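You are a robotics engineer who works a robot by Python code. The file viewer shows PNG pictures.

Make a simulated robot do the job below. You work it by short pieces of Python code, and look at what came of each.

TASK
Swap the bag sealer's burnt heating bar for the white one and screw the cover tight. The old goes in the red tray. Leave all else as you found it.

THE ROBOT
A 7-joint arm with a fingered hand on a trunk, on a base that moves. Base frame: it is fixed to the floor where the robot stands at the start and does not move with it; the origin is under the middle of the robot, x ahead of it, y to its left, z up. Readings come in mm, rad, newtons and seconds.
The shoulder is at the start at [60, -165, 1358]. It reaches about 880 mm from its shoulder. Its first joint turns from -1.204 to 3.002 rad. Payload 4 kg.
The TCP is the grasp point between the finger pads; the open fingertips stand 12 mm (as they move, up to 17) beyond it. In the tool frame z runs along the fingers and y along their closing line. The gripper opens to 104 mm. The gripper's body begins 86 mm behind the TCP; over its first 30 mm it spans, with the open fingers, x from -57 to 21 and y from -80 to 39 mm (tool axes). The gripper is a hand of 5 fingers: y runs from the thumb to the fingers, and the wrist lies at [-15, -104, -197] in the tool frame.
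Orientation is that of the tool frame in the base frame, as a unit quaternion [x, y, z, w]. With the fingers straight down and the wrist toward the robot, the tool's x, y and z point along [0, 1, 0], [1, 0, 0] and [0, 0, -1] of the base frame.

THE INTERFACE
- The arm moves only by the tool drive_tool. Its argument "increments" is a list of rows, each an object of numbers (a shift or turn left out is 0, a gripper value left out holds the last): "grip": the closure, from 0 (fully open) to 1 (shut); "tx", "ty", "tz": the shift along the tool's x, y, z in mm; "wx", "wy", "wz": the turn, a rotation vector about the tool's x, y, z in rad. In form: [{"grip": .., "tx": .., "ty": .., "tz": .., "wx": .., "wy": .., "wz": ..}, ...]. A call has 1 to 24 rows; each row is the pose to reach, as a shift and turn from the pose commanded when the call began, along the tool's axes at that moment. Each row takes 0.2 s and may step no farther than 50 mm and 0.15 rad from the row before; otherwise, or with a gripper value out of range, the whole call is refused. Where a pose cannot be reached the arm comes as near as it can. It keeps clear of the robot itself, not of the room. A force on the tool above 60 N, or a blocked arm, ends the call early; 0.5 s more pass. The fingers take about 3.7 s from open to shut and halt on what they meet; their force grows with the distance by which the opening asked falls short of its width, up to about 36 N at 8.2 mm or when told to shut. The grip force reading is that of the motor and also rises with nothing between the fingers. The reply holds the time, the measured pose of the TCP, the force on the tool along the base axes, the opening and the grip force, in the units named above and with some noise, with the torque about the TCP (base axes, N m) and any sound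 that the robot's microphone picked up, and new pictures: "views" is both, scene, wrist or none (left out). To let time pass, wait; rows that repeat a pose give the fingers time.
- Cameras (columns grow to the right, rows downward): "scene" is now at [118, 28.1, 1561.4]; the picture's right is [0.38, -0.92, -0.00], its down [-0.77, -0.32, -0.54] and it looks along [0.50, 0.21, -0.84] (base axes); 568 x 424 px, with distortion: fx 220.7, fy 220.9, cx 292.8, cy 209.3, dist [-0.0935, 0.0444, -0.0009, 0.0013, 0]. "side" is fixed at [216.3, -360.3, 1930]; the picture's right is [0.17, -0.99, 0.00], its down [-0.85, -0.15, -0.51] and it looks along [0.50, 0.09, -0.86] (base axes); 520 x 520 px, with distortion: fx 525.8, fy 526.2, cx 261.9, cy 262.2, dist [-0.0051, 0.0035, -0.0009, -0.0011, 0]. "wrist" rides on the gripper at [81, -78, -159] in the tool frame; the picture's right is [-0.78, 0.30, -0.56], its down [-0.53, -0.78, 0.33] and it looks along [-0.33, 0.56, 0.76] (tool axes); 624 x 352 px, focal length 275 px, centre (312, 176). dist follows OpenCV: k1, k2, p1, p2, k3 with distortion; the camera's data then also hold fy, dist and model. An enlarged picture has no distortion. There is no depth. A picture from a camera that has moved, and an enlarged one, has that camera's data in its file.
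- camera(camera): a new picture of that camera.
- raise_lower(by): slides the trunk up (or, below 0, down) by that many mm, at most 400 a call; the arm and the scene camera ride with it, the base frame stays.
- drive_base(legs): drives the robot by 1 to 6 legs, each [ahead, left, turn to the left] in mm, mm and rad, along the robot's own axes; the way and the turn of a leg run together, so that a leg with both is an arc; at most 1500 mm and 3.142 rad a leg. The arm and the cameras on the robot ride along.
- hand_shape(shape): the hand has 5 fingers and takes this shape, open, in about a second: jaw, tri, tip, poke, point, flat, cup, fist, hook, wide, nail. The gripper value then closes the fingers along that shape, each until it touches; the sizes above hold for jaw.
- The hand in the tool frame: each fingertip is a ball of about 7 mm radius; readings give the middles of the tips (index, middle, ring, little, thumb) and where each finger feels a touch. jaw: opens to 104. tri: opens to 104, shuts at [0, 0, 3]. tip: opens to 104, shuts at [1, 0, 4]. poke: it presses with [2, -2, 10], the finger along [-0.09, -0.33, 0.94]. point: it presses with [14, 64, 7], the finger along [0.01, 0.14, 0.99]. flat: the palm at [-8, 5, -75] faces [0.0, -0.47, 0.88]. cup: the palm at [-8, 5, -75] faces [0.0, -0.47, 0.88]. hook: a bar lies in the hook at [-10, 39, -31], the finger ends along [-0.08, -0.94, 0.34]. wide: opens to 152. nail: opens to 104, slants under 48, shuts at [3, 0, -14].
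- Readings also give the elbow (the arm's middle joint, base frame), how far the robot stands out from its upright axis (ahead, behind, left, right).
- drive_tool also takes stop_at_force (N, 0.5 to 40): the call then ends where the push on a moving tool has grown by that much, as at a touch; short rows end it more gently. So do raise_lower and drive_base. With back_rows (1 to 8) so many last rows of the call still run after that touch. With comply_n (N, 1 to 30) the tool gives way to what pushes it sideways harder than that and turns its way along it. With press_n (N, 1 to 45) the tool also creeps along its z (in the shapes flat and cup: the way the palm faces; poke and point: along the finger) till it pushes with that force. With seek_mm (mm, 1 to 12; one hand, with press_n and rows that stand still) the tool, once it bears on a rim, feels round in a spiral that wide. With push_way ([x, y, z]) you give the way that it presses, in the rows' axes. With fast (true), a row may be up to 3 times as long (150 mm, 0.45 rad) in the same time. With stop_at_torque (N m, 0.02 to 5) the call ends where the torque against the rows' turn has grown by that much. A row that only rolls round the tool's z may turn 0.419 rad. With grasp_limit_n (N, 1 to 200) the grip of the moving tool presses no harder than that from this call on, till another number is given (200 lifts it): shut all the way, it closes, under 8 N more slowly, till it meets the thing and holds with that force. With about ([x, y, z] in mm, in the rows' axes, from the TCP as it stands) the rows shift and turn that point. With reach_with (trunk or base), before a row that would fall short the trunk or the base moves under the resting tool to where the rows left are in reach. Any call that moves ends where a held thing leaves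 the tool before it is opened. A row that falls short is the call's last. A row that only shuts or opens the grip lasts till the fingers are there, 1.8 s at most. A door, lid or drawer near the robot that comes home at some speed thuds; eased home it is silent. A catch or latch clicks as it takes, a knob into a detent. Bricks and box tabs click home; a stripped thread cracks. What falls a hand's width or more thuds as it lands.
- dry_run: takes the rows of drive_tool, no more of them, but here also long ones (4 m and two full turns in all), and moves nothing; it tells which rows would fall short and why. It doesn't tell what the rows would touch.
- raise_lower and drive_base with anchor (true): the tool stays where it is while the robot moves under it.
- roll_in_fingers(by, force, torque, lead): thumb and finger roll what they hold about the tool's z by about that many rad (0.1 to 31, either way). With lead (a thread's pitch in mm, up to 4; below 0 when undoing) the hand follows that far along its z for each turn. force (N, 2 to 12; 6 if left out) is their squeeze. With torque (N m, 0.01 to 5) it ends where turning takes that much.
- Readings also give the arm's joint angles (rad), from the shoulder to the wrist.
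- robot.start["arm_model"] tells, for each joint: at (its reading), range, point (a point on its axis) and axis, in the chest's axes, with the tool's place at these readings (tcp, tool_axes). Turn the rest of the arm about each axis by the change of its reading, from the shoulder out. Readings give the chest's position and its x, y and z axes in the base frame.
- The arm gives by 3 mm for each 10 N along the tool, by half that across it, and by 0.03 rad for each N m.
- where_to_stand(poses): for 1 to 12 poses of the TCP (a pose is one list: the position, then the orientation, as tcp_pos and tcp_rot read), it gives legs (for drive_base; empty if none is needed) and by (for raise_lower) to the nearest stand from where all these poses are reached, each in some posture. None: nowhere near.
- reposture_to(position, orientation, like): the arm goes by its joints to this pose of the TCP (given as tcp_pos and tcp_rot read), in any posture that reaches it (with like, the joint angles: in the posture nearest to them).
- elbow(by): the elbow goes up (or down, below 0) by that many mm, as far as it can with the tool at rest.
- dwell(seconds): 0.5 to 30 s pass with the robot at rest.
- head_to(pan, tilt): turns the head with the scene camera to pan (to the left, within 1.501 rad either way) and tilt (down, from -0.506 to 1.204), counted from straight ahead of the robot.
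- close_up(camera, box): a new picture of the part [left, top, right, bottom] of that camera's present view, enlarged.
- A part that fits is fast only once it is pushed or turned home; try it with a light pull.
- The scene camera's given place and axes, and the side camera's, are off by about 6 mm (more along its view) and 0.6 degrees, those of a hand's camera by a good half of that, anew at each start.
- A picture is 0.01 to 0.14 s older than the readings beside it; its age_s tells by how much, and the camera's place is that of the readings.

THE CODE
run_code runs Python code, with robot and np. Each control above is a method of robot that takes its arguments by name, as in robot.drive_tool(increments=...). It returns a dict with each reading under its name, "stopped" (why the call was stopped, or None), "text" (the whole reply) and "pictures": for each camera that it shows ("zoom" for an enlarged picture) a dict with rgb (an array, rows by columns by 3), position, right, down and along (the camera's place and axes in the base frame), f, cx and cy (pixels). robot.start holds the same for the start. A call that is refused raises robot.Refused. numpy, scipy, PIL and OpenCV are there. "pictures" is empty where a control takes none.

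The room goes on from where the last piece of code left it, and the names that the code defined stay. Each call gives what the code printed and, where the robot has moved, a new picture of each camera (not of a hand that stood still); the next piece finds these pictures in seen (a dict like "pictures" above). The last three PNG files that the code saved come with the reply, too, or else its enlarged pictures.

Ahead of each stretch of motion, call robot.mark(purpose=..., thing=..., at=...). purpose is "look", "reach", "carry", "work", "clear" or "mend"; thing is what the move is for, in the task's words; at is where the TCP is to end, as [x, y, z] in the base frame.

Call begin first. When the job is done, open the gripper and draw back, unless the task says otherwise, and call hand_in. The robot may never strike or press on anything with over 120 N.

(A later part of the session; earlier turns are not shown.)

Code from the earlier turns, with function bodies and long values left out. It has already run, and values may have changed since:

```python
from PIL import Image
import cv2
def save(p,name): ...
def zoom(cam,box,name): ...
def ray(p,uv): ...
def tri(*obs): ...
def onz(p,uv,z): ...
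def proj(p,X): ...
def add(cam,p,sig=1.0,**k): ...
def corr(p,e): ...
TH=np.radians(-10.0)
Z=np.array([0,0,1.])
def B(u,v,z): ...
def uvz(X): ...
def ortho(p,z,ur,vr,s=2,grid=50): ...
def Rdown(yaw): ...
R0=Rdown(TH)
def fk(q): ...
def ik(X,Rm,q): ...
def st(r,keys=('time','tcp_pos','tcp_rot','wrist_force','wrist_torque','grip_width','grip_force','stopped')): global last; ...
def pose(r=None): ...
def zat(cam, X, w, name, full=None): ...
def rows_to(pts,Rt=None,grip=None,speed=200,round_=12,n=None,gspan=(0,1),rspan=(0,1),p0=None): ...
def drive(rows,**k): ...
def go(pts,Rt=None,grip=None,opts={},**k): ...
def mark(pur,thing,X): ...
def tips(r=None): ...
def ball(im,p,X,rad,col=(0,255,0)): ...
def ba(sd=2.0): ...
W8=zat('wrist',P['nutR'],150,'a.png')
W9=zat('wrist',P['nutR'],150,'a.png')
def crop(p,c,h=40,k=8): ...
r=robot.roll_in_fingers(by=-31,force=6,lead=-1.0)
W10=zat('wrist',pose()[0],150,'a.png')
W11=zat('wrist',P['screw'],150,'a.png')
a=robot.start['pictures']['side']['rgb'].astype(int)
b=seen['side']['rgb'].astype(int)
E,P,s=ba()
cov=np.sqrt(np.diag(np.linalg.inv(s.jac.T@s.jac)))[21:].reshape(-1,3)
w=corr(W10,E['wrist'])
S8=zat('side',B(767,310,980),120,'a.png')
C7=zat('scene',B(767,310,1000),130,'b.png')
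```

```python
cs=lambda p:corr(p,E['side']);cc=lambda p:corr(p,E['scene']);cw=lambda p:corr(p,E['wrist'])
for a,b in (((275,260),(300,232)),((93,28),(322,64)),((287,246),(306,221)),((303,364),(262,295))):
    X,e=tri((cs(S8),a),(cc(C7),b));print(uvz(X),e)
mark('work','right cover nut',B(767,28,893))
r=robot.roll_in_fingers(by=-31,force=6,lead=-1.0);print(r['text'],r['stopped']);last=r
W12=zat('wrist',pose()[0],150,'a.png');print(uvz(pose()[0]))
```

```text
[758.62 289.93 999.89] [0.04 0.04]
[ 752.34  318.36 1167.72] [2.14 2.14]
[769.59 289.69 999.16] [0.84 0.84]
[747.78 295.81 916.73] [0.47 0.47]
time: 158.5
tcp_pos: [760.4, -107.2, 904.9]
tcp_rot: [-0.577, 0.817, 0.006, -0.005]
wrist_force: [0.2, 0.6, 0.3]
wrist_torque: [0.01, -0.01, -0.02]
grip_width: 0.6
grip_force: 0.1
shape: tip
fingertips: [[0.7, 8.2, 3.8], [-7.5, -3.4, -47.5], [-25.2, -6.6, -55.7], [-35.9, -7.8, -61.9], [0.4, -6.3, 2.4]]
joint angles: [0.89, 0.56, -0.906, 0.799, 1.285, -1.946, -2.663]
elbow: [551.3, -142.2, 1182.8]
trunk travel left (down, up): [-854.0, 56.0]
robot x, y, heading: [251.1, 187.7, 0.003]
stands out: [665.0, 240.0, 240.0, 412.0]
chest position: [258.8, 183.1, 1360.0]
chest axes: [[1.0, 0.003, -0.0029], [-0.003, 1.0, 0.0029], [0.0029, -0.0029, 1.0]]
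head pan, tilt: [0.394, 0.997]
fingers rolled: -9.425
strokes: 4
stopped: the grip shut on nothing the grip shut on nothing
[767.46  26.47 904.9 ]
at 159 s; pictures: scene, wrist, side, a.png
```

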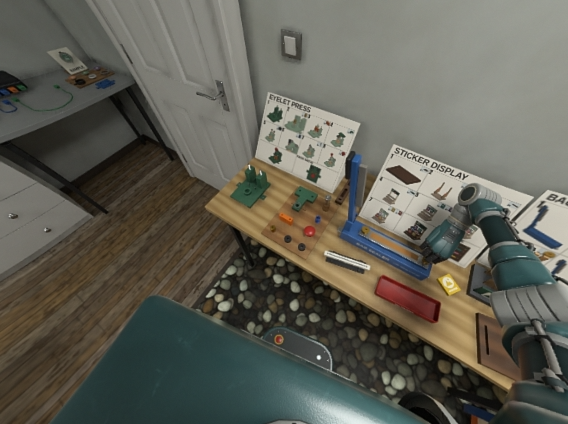

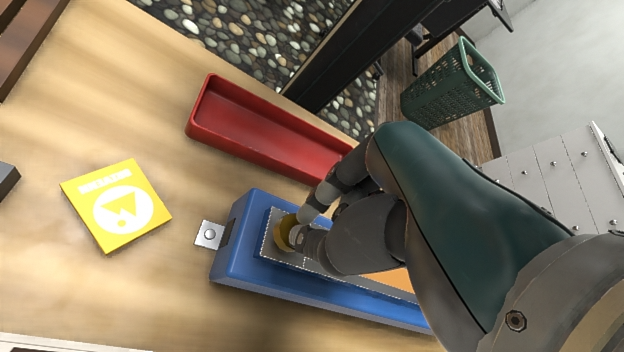

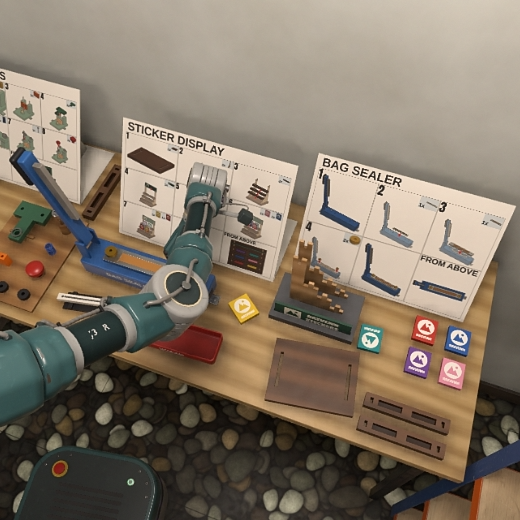

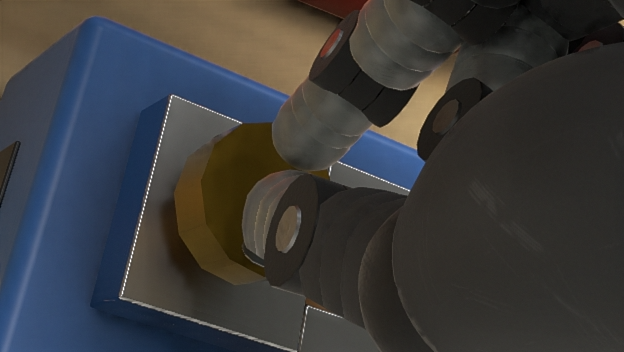

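```python
def ring(im,p,C,rad,col=(0,255,0),k=1,n=72):
    for t in np.linspace(0,2*np.pi,n):
        c=(proj(p,C+rad*np.array([np.cos(t),np.sin(t),0]))+.5)*k-.5;cv2.circle(im,tuple(int(round(x)) for x in c),1,col,-1)
def big(p,k=2,g=0.7):
    a=np.array(Image.fromarray(p['rgb']).resize((p['rgb'].shape[1]*k,p['rgb'].shape[0]*k),Image.BICUBIC))
    return np.ascontiguousarray((255*(a/255.)**g).astype('u1'))
im=big(W12);ring(im,cw(W12),B(766.4,28,890),14,k=2);ring(im,cw(W12),B(766.4,28,876),14,(255,0,0),k=2)
Image.fromarray(im).save('a.png')
im=big(W8);ring(im,cw(W8),B(766.4,28,885.5),14,k=2);ring(im,cw(W8),B(766.4,28,871.5),14,(255,0,0),k=2)
Image.fromarray(im).save('b.png')
C8=zat('scene',P['nutR'],95,'c.png')
```

```text
at 159 s; pictures: a.png, b.png, c.png
```

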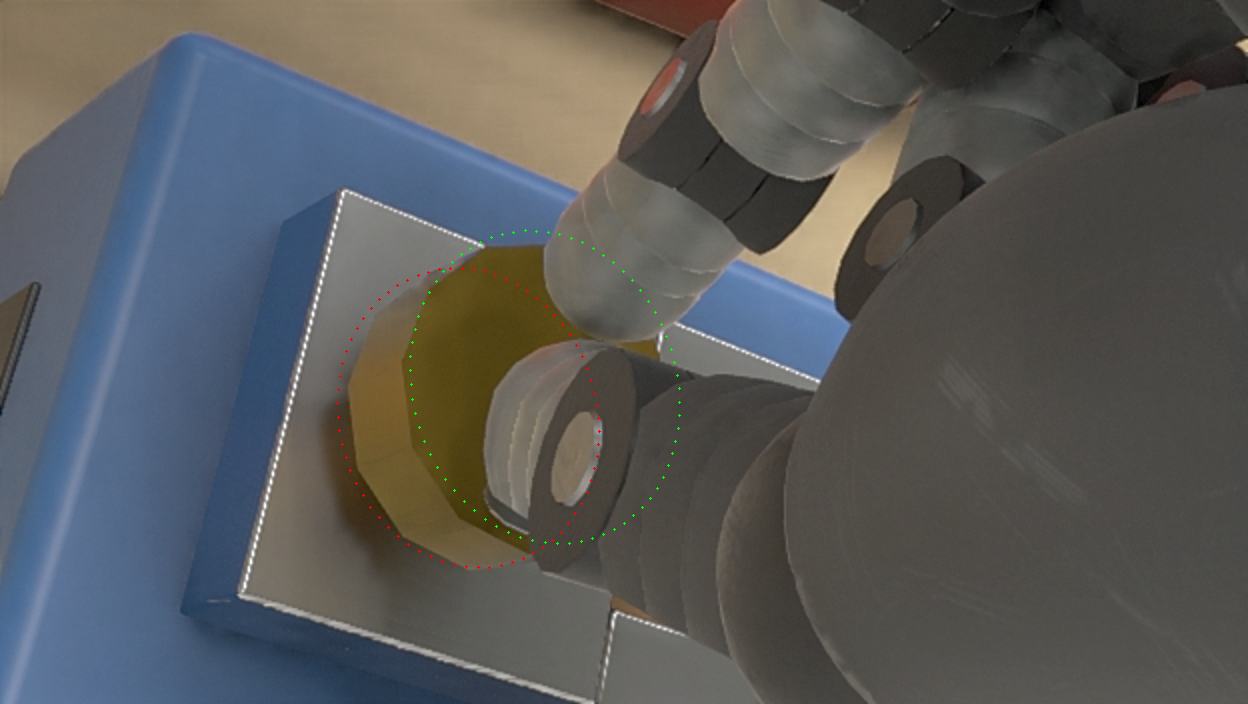

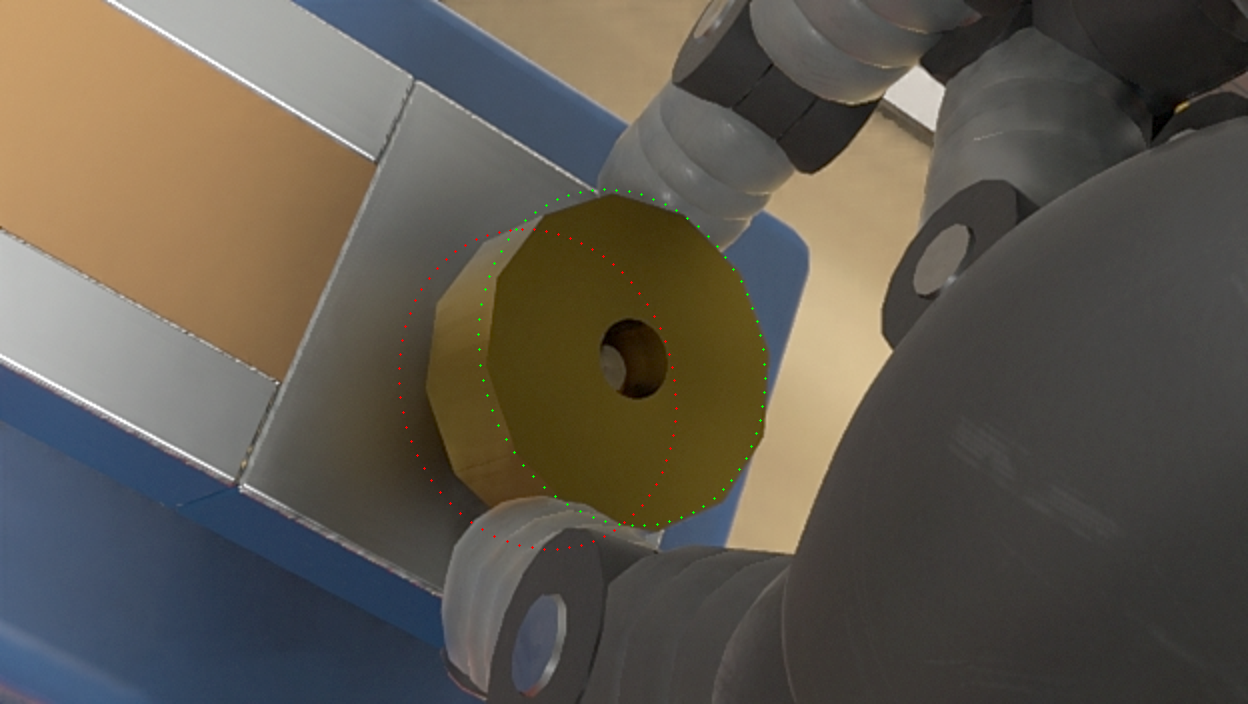

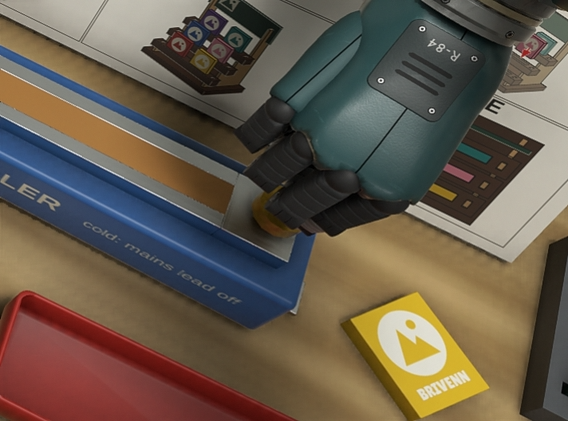

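```python
def yaw(r=None):
    R_=pose(r)[1];return np.arctan2(R_[1,1],R_[0,1])
def ease(n): t=np.arange(1,n+1)/n;return t*t*(3-2*t)
mark('mend','right cover nut',B(767,28,887))
a=yaw()-TH;print(a)
rows=[dict(wz=float(a*e),grip=0.64) for e in ease(12)]
r=drive(rows,grasp_limit_n=12);print(np.degrees(yaw()),r['joint angles'],r['fingertips'])
W13=zat('wrist',P['nutR'],150,None)
im=big(W13);ring(im,cw(W13),B(766.4,28,888.5),14,k=2);ring(im,cw(W13),B(766.4,28,878.5),14,(255,0,0),k=2)
Image.fromarray(im).save('a.png')
C9=zat('scene',P['nutR'],95,'b.png')
```

```text
2.97512592968776
time=162.1 | tcp_pos=[758.0, -107.6, 901.9] | tcp_rot=[0.766, 0.643, -0.002, -0.007] | wrist_force=[0.3, -0.8, -0.8] | wrist_torque=[-0.05, 0.03, 0.01] | grip_width=37.1 | grip_force=0.0 | stopped=None | uvz [765.17  25.66 901.9 ]
-9.975823607571591 [0.047, 0.691, -0.23, 1.792, 0.365, -1.091, 0.562] [[-0.4, 25.9, 3.7], [-7.7, -3.6, -47.1], [-25.2, -6.6, -55.7], [-35.9, -7.8, -61.9], [-0.7, -26.8, 2.4]]
at 162 s; pictures: scene, wrist, side, a.png, b.png
```

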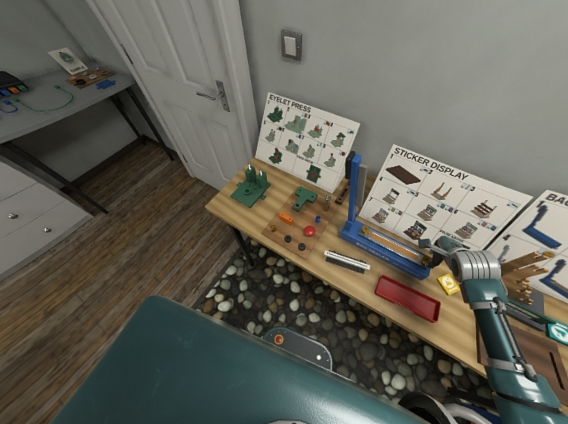

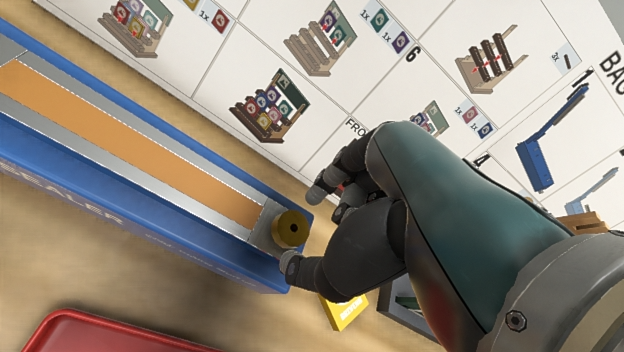

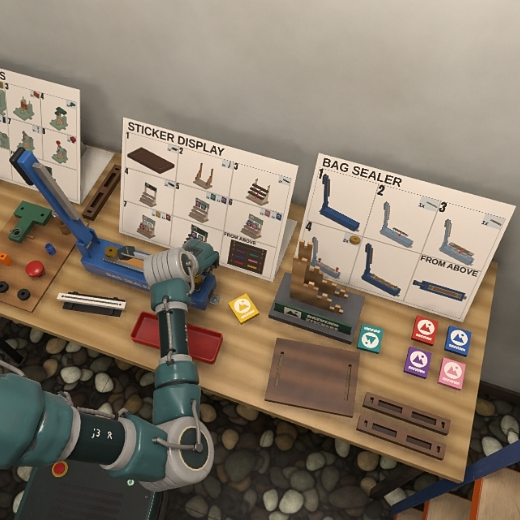

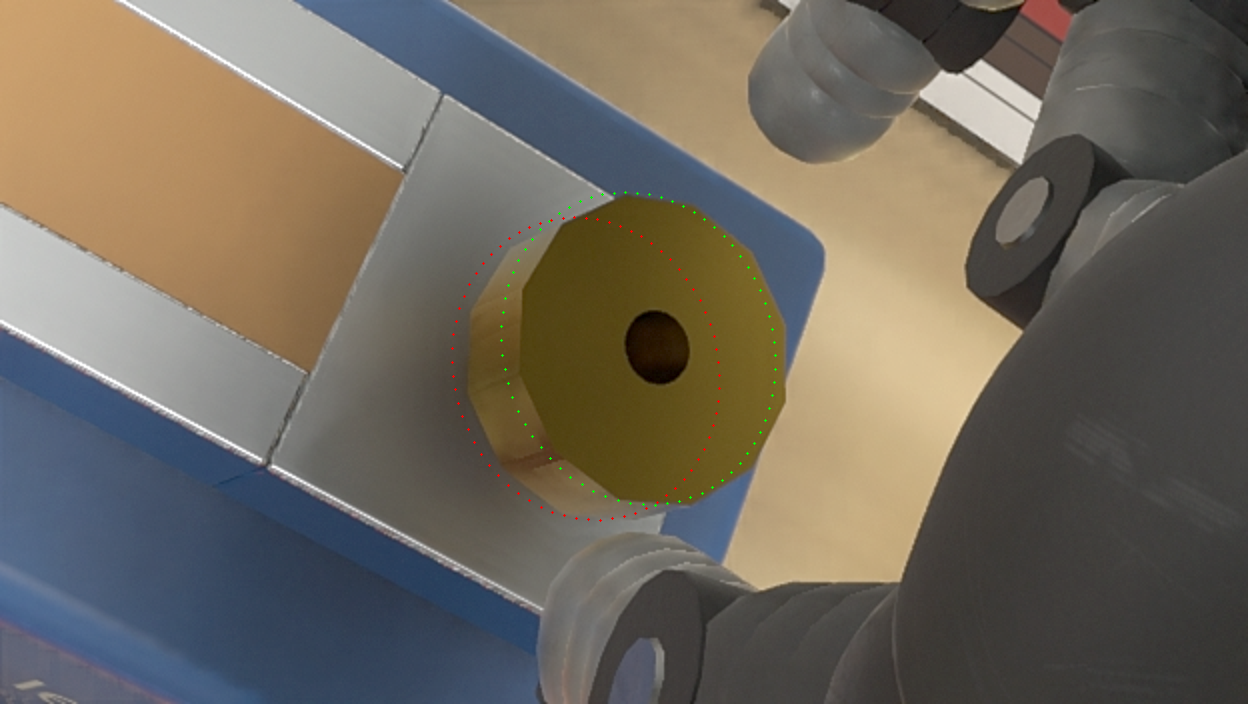

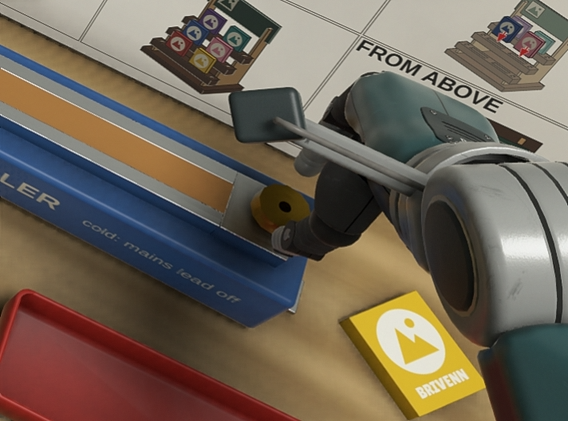

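```python
c12=proj(cw(W12),B(766.4,28,890))+[-4.5,7]
X,e=tri((cw(W13),(328.5,173.5)),(cw(W12),c12));print(uvz(X),e)
for uv in ((202,85),(154,186)): print(uvz(onz(cw(W13),uv,870.6)))
for uv in ((172,95),(120.5,297.5)): print(uvz(onz(cw(W12),uv,870.6)))
T=B(767.2,27.4,887.5)
mark('mend','right cover nut',T)
r=go([T],R0,n=4,opts=dict(stop_at_force=5))
def shut(lim=None):
    k={} if lim is None else dict(grasp_limit_n=lim)
    r=drive([{'grip':1.0},{'grip':1.0}],**k);print(r['fingertips'],r.get('touch'));return r
shut(12)
def pull(d=4,F=4,n=4):
    return drive([dict(tz=-d*(i+1)/n) for i in range(n)],stop_at_force=F)
mark('work','right cover nut',T+4*Z)
r=pull(3);print(r['fingertips'],r.get('touch'))
W14=zat('wrist',pose()[0],150,'a.png')
```

```text
[767.11  27.31 889.21] [0.7 0.7]
[777.42  49.87 870.6 ]
[755.75  49.93 870.6 ]
[747.6  12.3 870.6]
[787.24  12.   870.6 ]
time=163.2 | tcp_pos=[762.8, -105.7, 888.3] | tcp_rot=[0.766, 0.643, -0.002, 0.002] | wrist_force=[-0.5, 0.7, -0.6] | wrist_torque=[-0.05, 0.03, -0.04] | grip_width=37.1 | grip_force=0.1 | stopped=None | uvz [769.57  28.36 888.3 ]
time=165.7 | tcp_pos=[759.7, -104.9, 889.8] | tcp_rot=[0.766, 0.643, -0.003, 0.001] | wrist_force=[-1.3, -0.1, 0.2] | wrist_torque=[-0.02, 0.01, 0.0] | grip_width=21.0 | grip_force=11.7 | stopped=None | uvz [766.37  28.61 889.8 ]
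[[0.9, 16.5, 3.7], [-8.2, -3.0, -57.4], [-25.0, -4.8, -64.6], [-36.1, -6.3, -69.7], [-0.1, -19.1, 3.3]] [[1.1, 12.0, 4.2], None, None, None, [0.4, -13.6, 2.6]]
time=166.8 | tcp_pos=[761.9, -106.5, 893.3] | tcp_rot=[0.766, 0.643, -0.002, 0.002] | wrist_force=[-1.7, 0.2, -1.0] | wrist_torque=[-0.02, 0.01, 0.06] | grip_width=21.0 | grip_force=12.0 | stopped=None | uvz [768.82  27.42 893.3 ]
[[0.9, 16.5, 3.7], [-8.2, -2.1, -58.7], [-25.0, -4.8, -64.6], [-36.9, -4.9, -70.5], [0.8, -19.8, 3.3]] [[1.2, 11.9, 4.3], None, None, None, [0.4, -13.7, 3.3]]
at 167 s; pictures: scene, wrist, side, a.png
```

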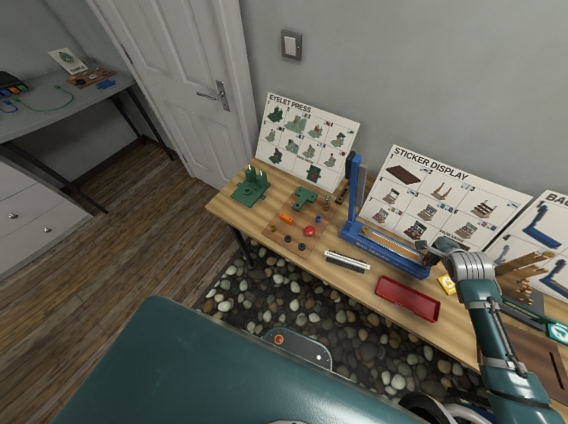

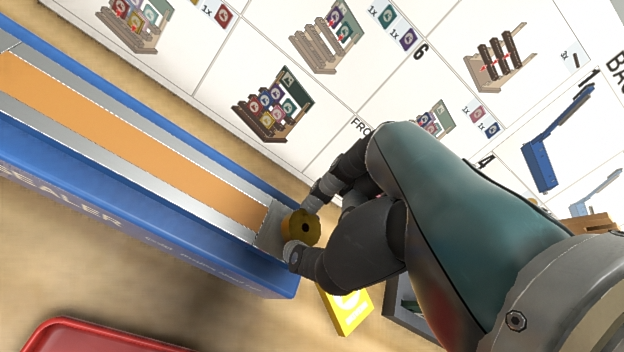

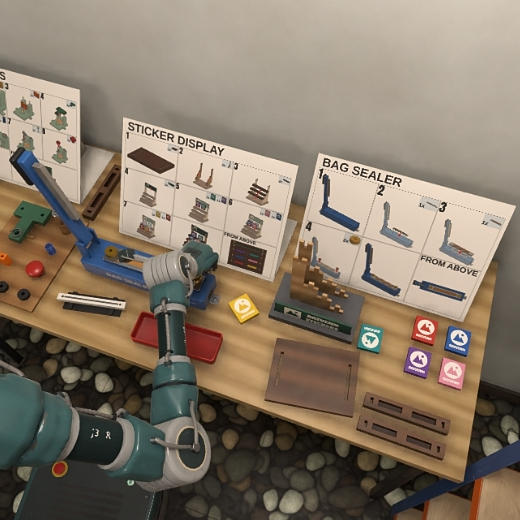

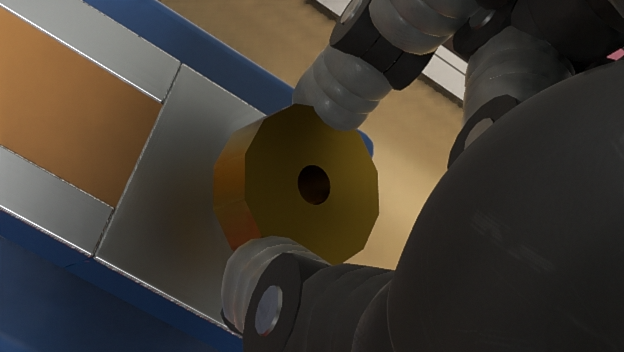

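```python
for z_ in (889,891,893): print(uvz(onz(cw(W14),(314,185),z_)))
NR=B(655,-112,0)
mark('carry','right cover nut',NR+818*Z)
r=pull(16,F=4,n=4);print(r['fingertips'],r.get('touch'))
W15=zat('wrist',pose()[0]-15*Z,170,'a.png')
C10=zat('scene',P['nutR'],95,'b.png')
S9=zat('side',P['nutR'],87,'c.png')
```

```text
[769.52  24.67 889.  ]
[768.54  25.65 891.  ]
[767.56  26.63 893.  ]
time=168.3 | tcp_pos=[762.0, -106.0, 910.6] | tcp_rot=[0.766, 0.643, -0.002, 0.002] | wrist_force=[-0.3, -0.2, -1.5] | wrist_torque=[-0.03, 0.01, 0.01] | grip_width=21.0 | grip_force=11.5 | stopped=None | uvz [768.83  27.93 910.6 ]
[[0.9, 16.5, 3.7], [-8.2, -2.1, -58.7], [-25.0, -4.8, -64.6], [-36.9, -4.9, -70.5], [-0.3, -18.7, 2.7]] [[1.2, 13.1, 4.1], None, None, None, [0.0, -13.8, 3.3]]
at 168 s; pictures: scene, wrist, side, a.png, b.png, c.png
```

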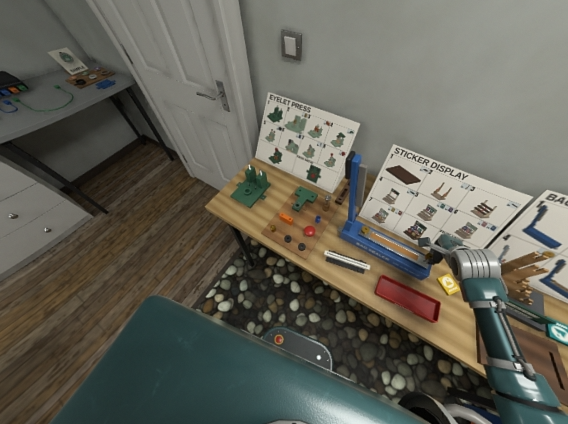

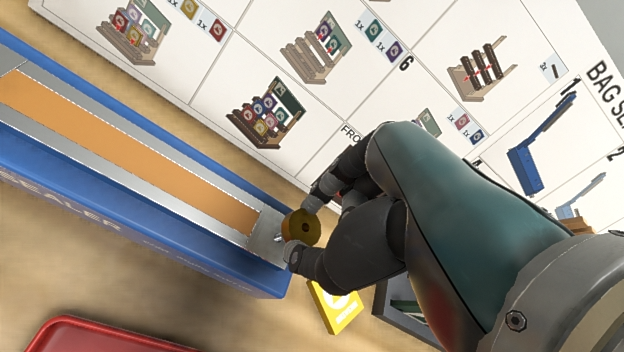

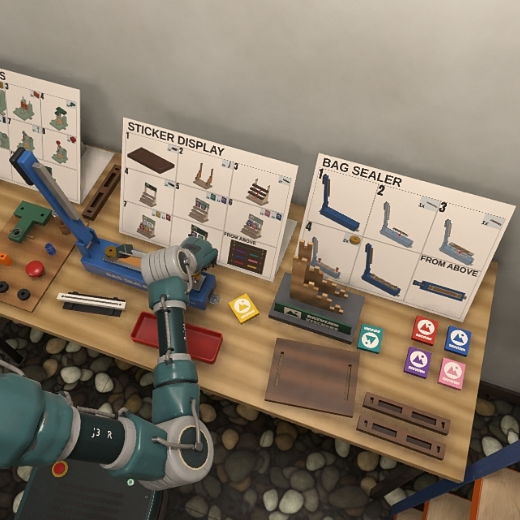

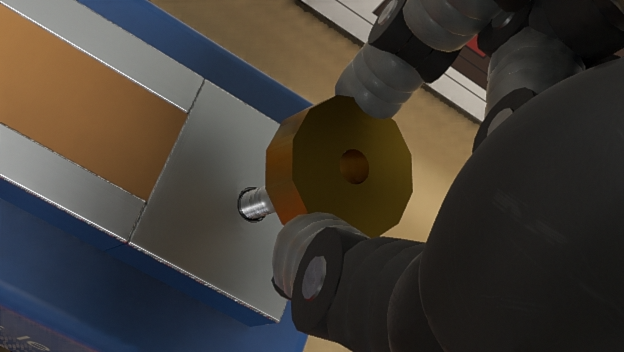

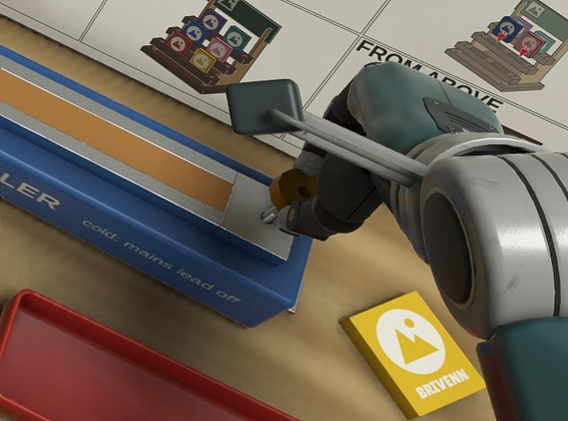

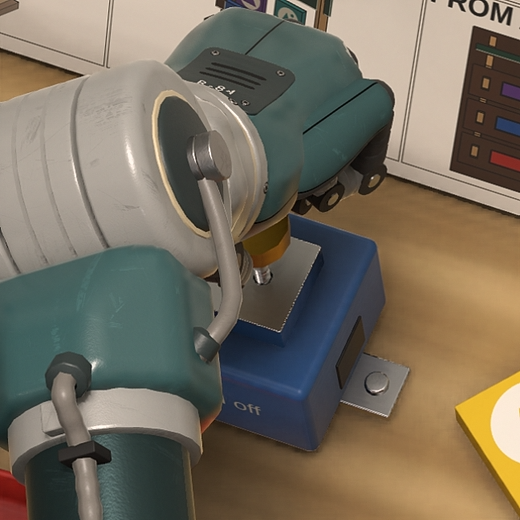

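```python
print(uvz(onz(cw(W15),(252,204),870.6)))
NR=B(660,-145,0)
mark('carry','right cover nut',NR+820*Z)
r=go([B(745,-5,918),NR+890*Z,NR+829*Z],R0,speed=170)
W16=zat('wrist',pose()[0],150,None)
def down(d,F=3,step=2.0,dxy=(0,0,0),**k):
    p,R_=pose();n=int(np.ceil(d/step));rows=[]
    for i in range(n):
        t=R_.T@(np.array(dxy)*min(1,(i+1)/2)-Z*d*(i+1)/n);rows.append(dict(tx=float(t[0]),ty=float(t[1]),tz=float(t[2])))
    return drive(rows,stop_at_force=F,**k)
p,R_=pose();im=big(W16);ring(im,cw(W16),p+R_@[-1,-1,0.6],14,k=2);ring(im,cw(W16),p+R_@[-1,-1,10.6],14,(255,0,0),k=2)
Image.fromarray(im).save('a.png')
C11=zat('scene',p,95,'b.png');S10=zat('side',p,87,'c.png')
```

```text
[766.96  27.93 870.6 ]
time=171.0 | tcp_pos=[623.3, -258.0, 827.4] | tcp_rot=[0.765, 0.644, -0.001, -0.001] | wrist_force=[-0.2, 0.1, -0.4] | wrist_torque=[0.04, 0.0, -0.02] | grip_width=21.0 | grip_force=11.6 | stopped=None | uvz [ 658.63 -145.85  827.4 ]
at 171 s; pictures: scene, wrist, side, a.png, b.png, c.png
```

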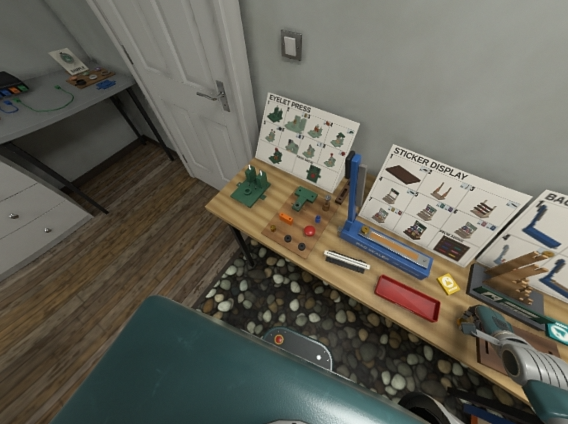

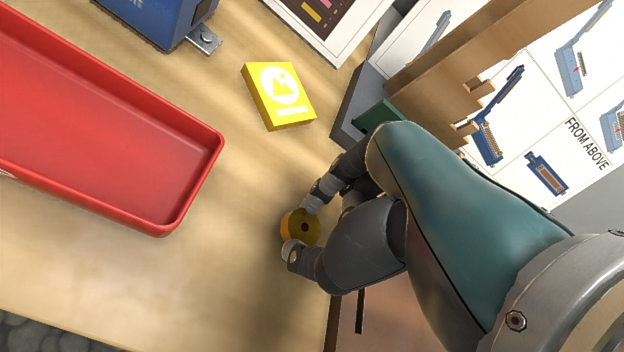

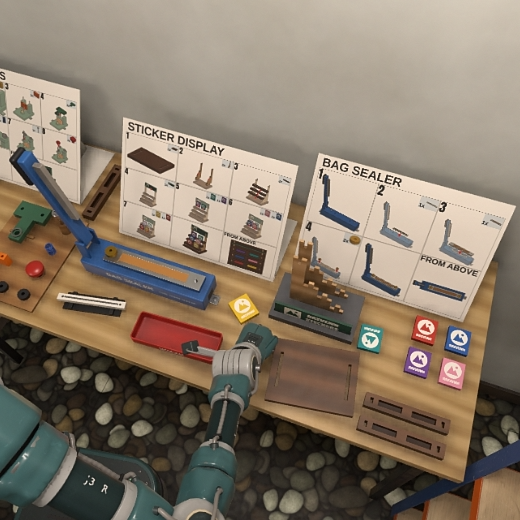

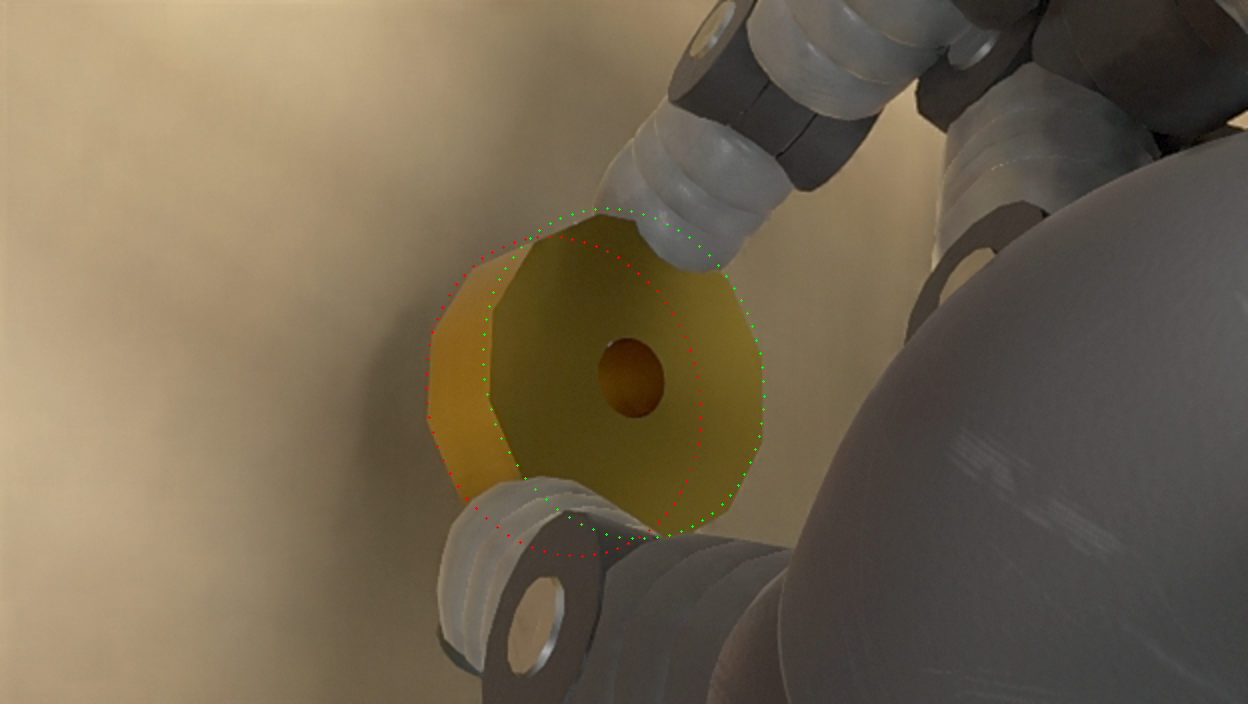

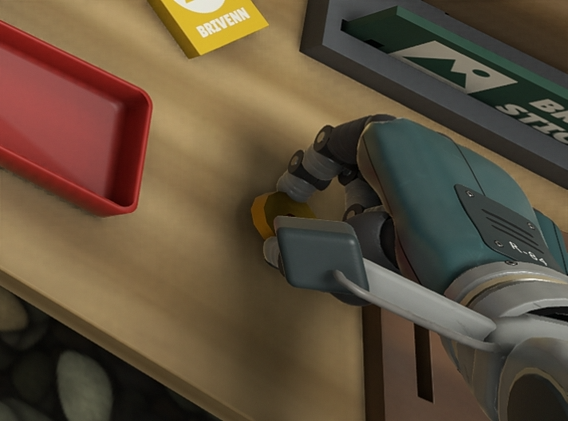

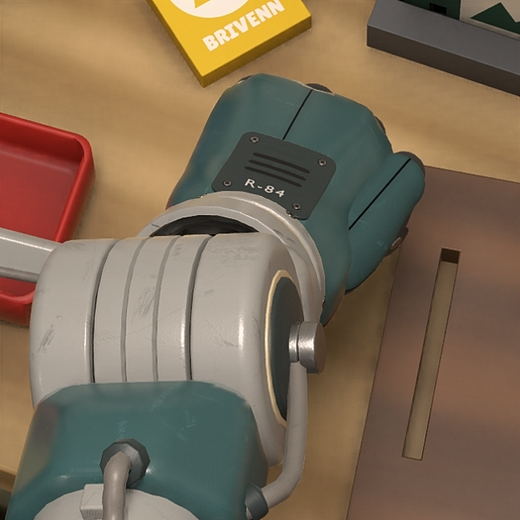

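```python
Wtray=seen['wrist']
r=down(14,F=2.5,step=1.5)
mark('clear','right cover nut',pose()[0])
r=drive([{'grip':0.64},{'grip':0.64}])
W17=zat('wrist',pose()[0],150,'a.png');nr_rel=pose()
C12=zat('scene',B(767,100,870),110,'b.png')
```

```text
time=173.8 | tcp_pos=[623.6, -257.9, 814.9] | tcp_rot=[0.766, 0.643, -0.002, -0.001] | wrist_force=[-0.6, -0.2, 0.4] | wrist_torque=[-0.03, -0.02, 0.03] | grip_width=20.4 | grip_force=12.3 | stopped=stopped in row 10: the force on the tool changed by as much as was asked; the commanded pose now lies on the row's line, as far along as the tool got | uvz [ 658.91 -145.69  814.9 ]
time=175.5 | tcp_pos=[624.1, -256.8, 815.4] | tcp_rot=[0.766, 0.643, -0.002, -0.001] | wrist_force=[-0.2, 0.2, 0.3] | wrist_torque=[0.01, -0.01, 0.01] | grip_width=37.8 | grip_force=0.1 | stopped=None | uvz [ 659.21 -144.52  815.4 ]
at 176 s; pictures: scene, wrist, side, a.png, b.png
```

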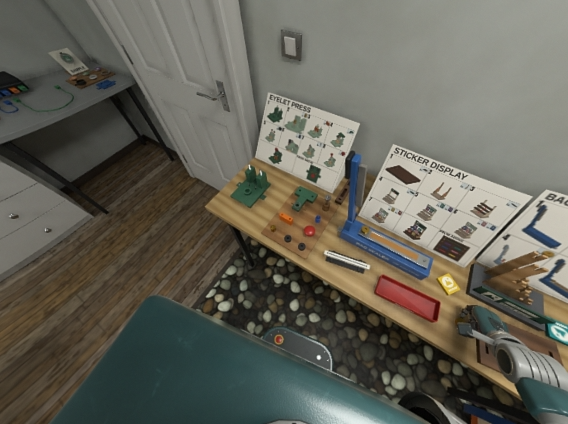

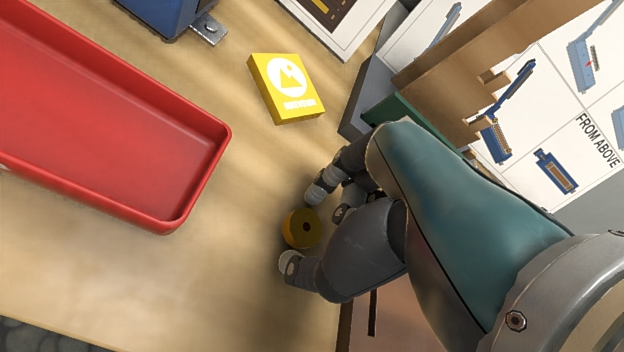

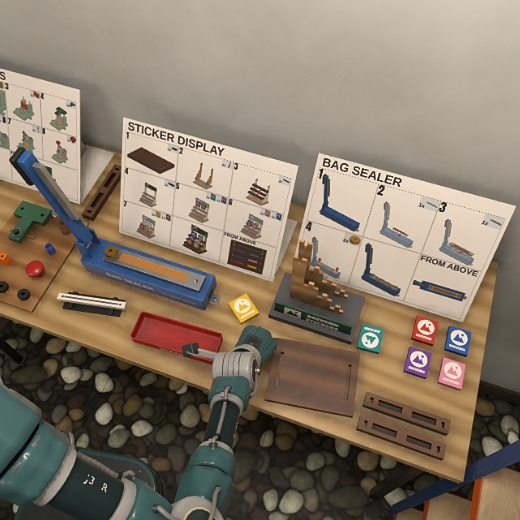

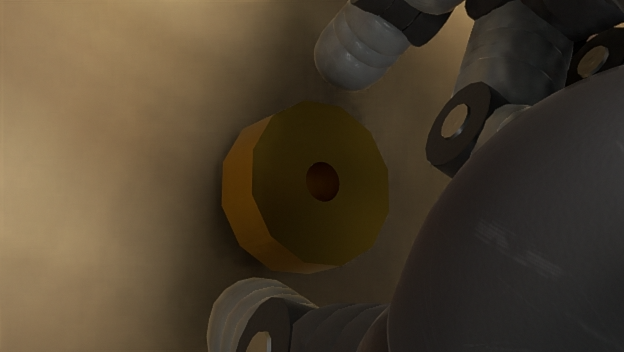

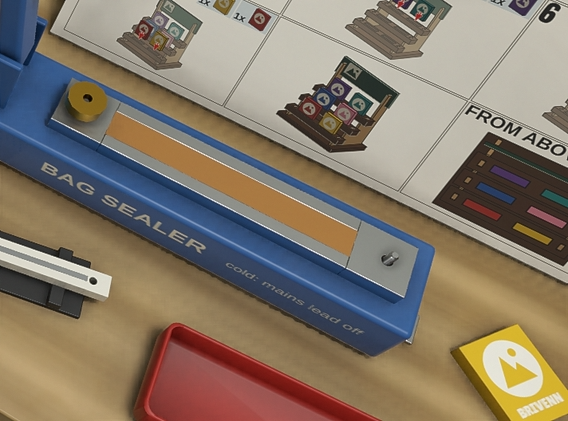

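```python
W18=zat('wrist',P['screw'],130,'c.png');Wtray=seen['wrist']
add('scene',C12,nutL=(87.5,98.5),covFR=(403,297),covBR=(417,251),winBR=(355.5,230),winFR=(350,255.5),holeR=(93.5,280.5),covFL=(50,116))
T=B(767,245,906)
mark('reach','left cover nut',B(767,245,884))
r=go([NR+880*Z,B(690,-40,925),B(767,240,940),T],R0,speed=230)
print(r['joint angles'])
W19=zat('wrist',P['nutL'],150,'a.png');print(proj(cw(W19),P['nutL']))
C13=zat('scene',B(767,270,930),110,'b.png')
```

```text
time=179.3 | tcp_pos=[799.7, 105.8, 907.3] | tcp_rot=[0.766, 0.643, 0.002, 0.0] | wrist_force=[-0.2, -0.5, 0.5] | wrist_torque=[0.01, 0.01, -0.02] | grip_width=37.8 | grip_force=0.0 | stopped=None | uvz [769.18 243.06 907.3 ]
[0.283, 0.262, -0.541, 1.712, -0.063, -1.332, 0.752]
[312.99 175.55]
at 179 s; pictures: scene, wrist, side, c.png, a.png, b.png
```

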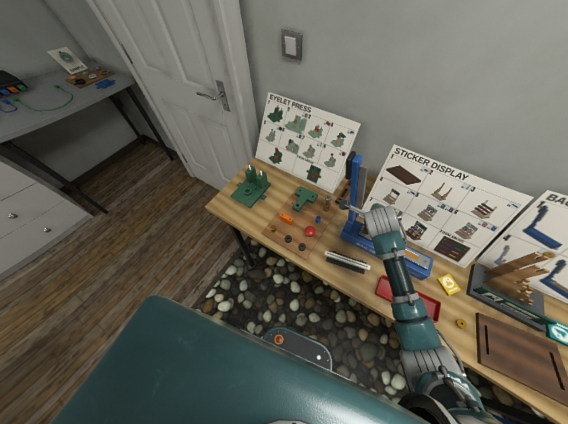

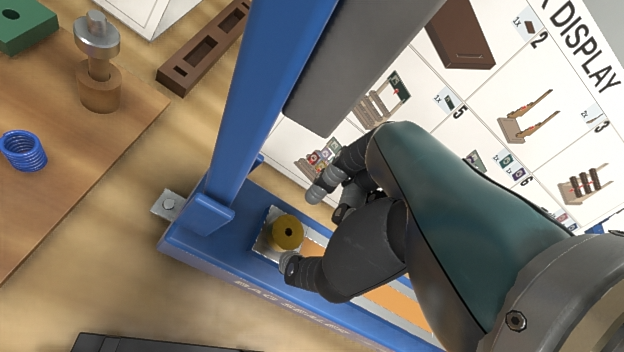

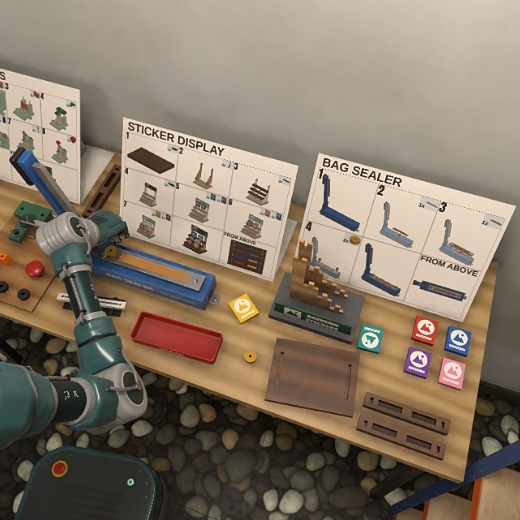

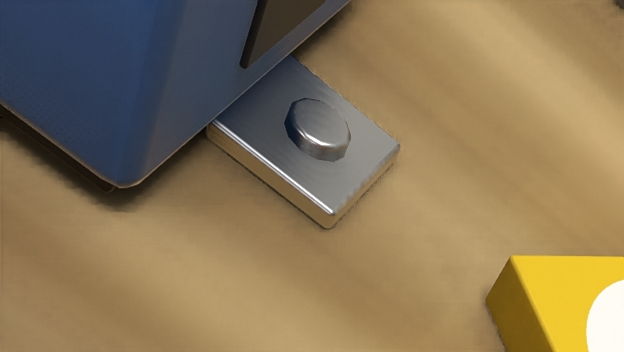

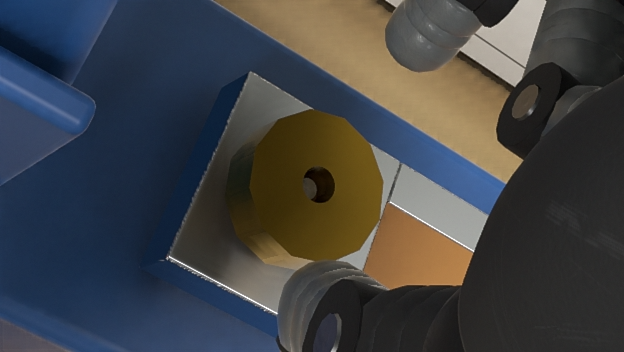

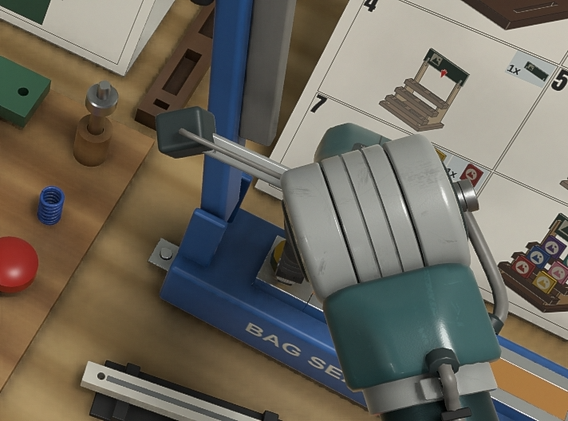

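```python
add('wrist',W19,sig=2,nutL=(318.5,184.5),covFL=(167,258),covBL=(250,72),winBL=(389,203))
add('wrist',W18,sig=2.5,tabFR=(332,216))
add('wrist',W13,sig=2,winBR=(202,85),winFR=(154,186))
add('wrist',W12,sig=2,covFR=(172,95),covBR=(120.5,297.5))
add('scene',C12,covBL=(73,78))
E,P,s=ba()
print(s.x[:21]);print(np.abs(s.fun[21:]).max(),s.fun[-8:])
for n in P: print(n,uvz(P[n]))
p,R_=pose()
W20=zat('wrist',p+R_@[10,35,-40],200,None);Image.fromarray(big(W20)).save('a.png')
Image.fromarray(big(C11)).save('b.png')
S11=zat('side',B(767,270,950),100,None);Image.fromarray(big(S11)).save('c.png')
hov=last
```

```text
[ 0.32  0.14 -0.57  0.92 -0.88 -0.16  1.18  0.95 -1.17  0.8   0.05  1.43  1.41  0.59 -0.35  1.45 -0.11  1.22  0.45  0.71 -0.31]
3.2530640567891567 [ 1.89  2.95  0.87  0.84  0.4   0.81 -0.26  2.55]
barBL [646.89 335.22 828.09]
barBR [681.18 174.2  822.04]
barFR [664.6  171.11 824.61]
card2TL [1058.75 -162.46 1066.74]
cardBL [859.5  292.89 808.01]
cardBR [ 859.62 -129.54  806.45]
cardTL [1009.36  291.08 1069.79]
cardTR [1012.65 -130.03 1065.42]
covBL [785.75 259.17 871.1 ]
covBR [786.45  12.17 870.13]
covFL [746.1  259.83 872.35]
covFR [746.71  12.17 870.31]
holeL [641.72 321.98 827.98]
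holeR [669.34 184.18 827.12]
nutL [765.59 244.08 887.28]
nutR [766.27  27.97 885.83]
screw [766.13 -14.21 809.49]
standFL [619.8  316.97 807.86]
standFR [648.39 180.08 804.76]
tabFR [754.53 -24.41 807.31]
winBL [777.11 221.67 871.81]
winBR [777.07  50.11 870.87]
winFL [754.86 221.82 872.95]
winFR [755.69  50.01 870.68]
at 179 s; pictures: a.png, b.png, c.png
```

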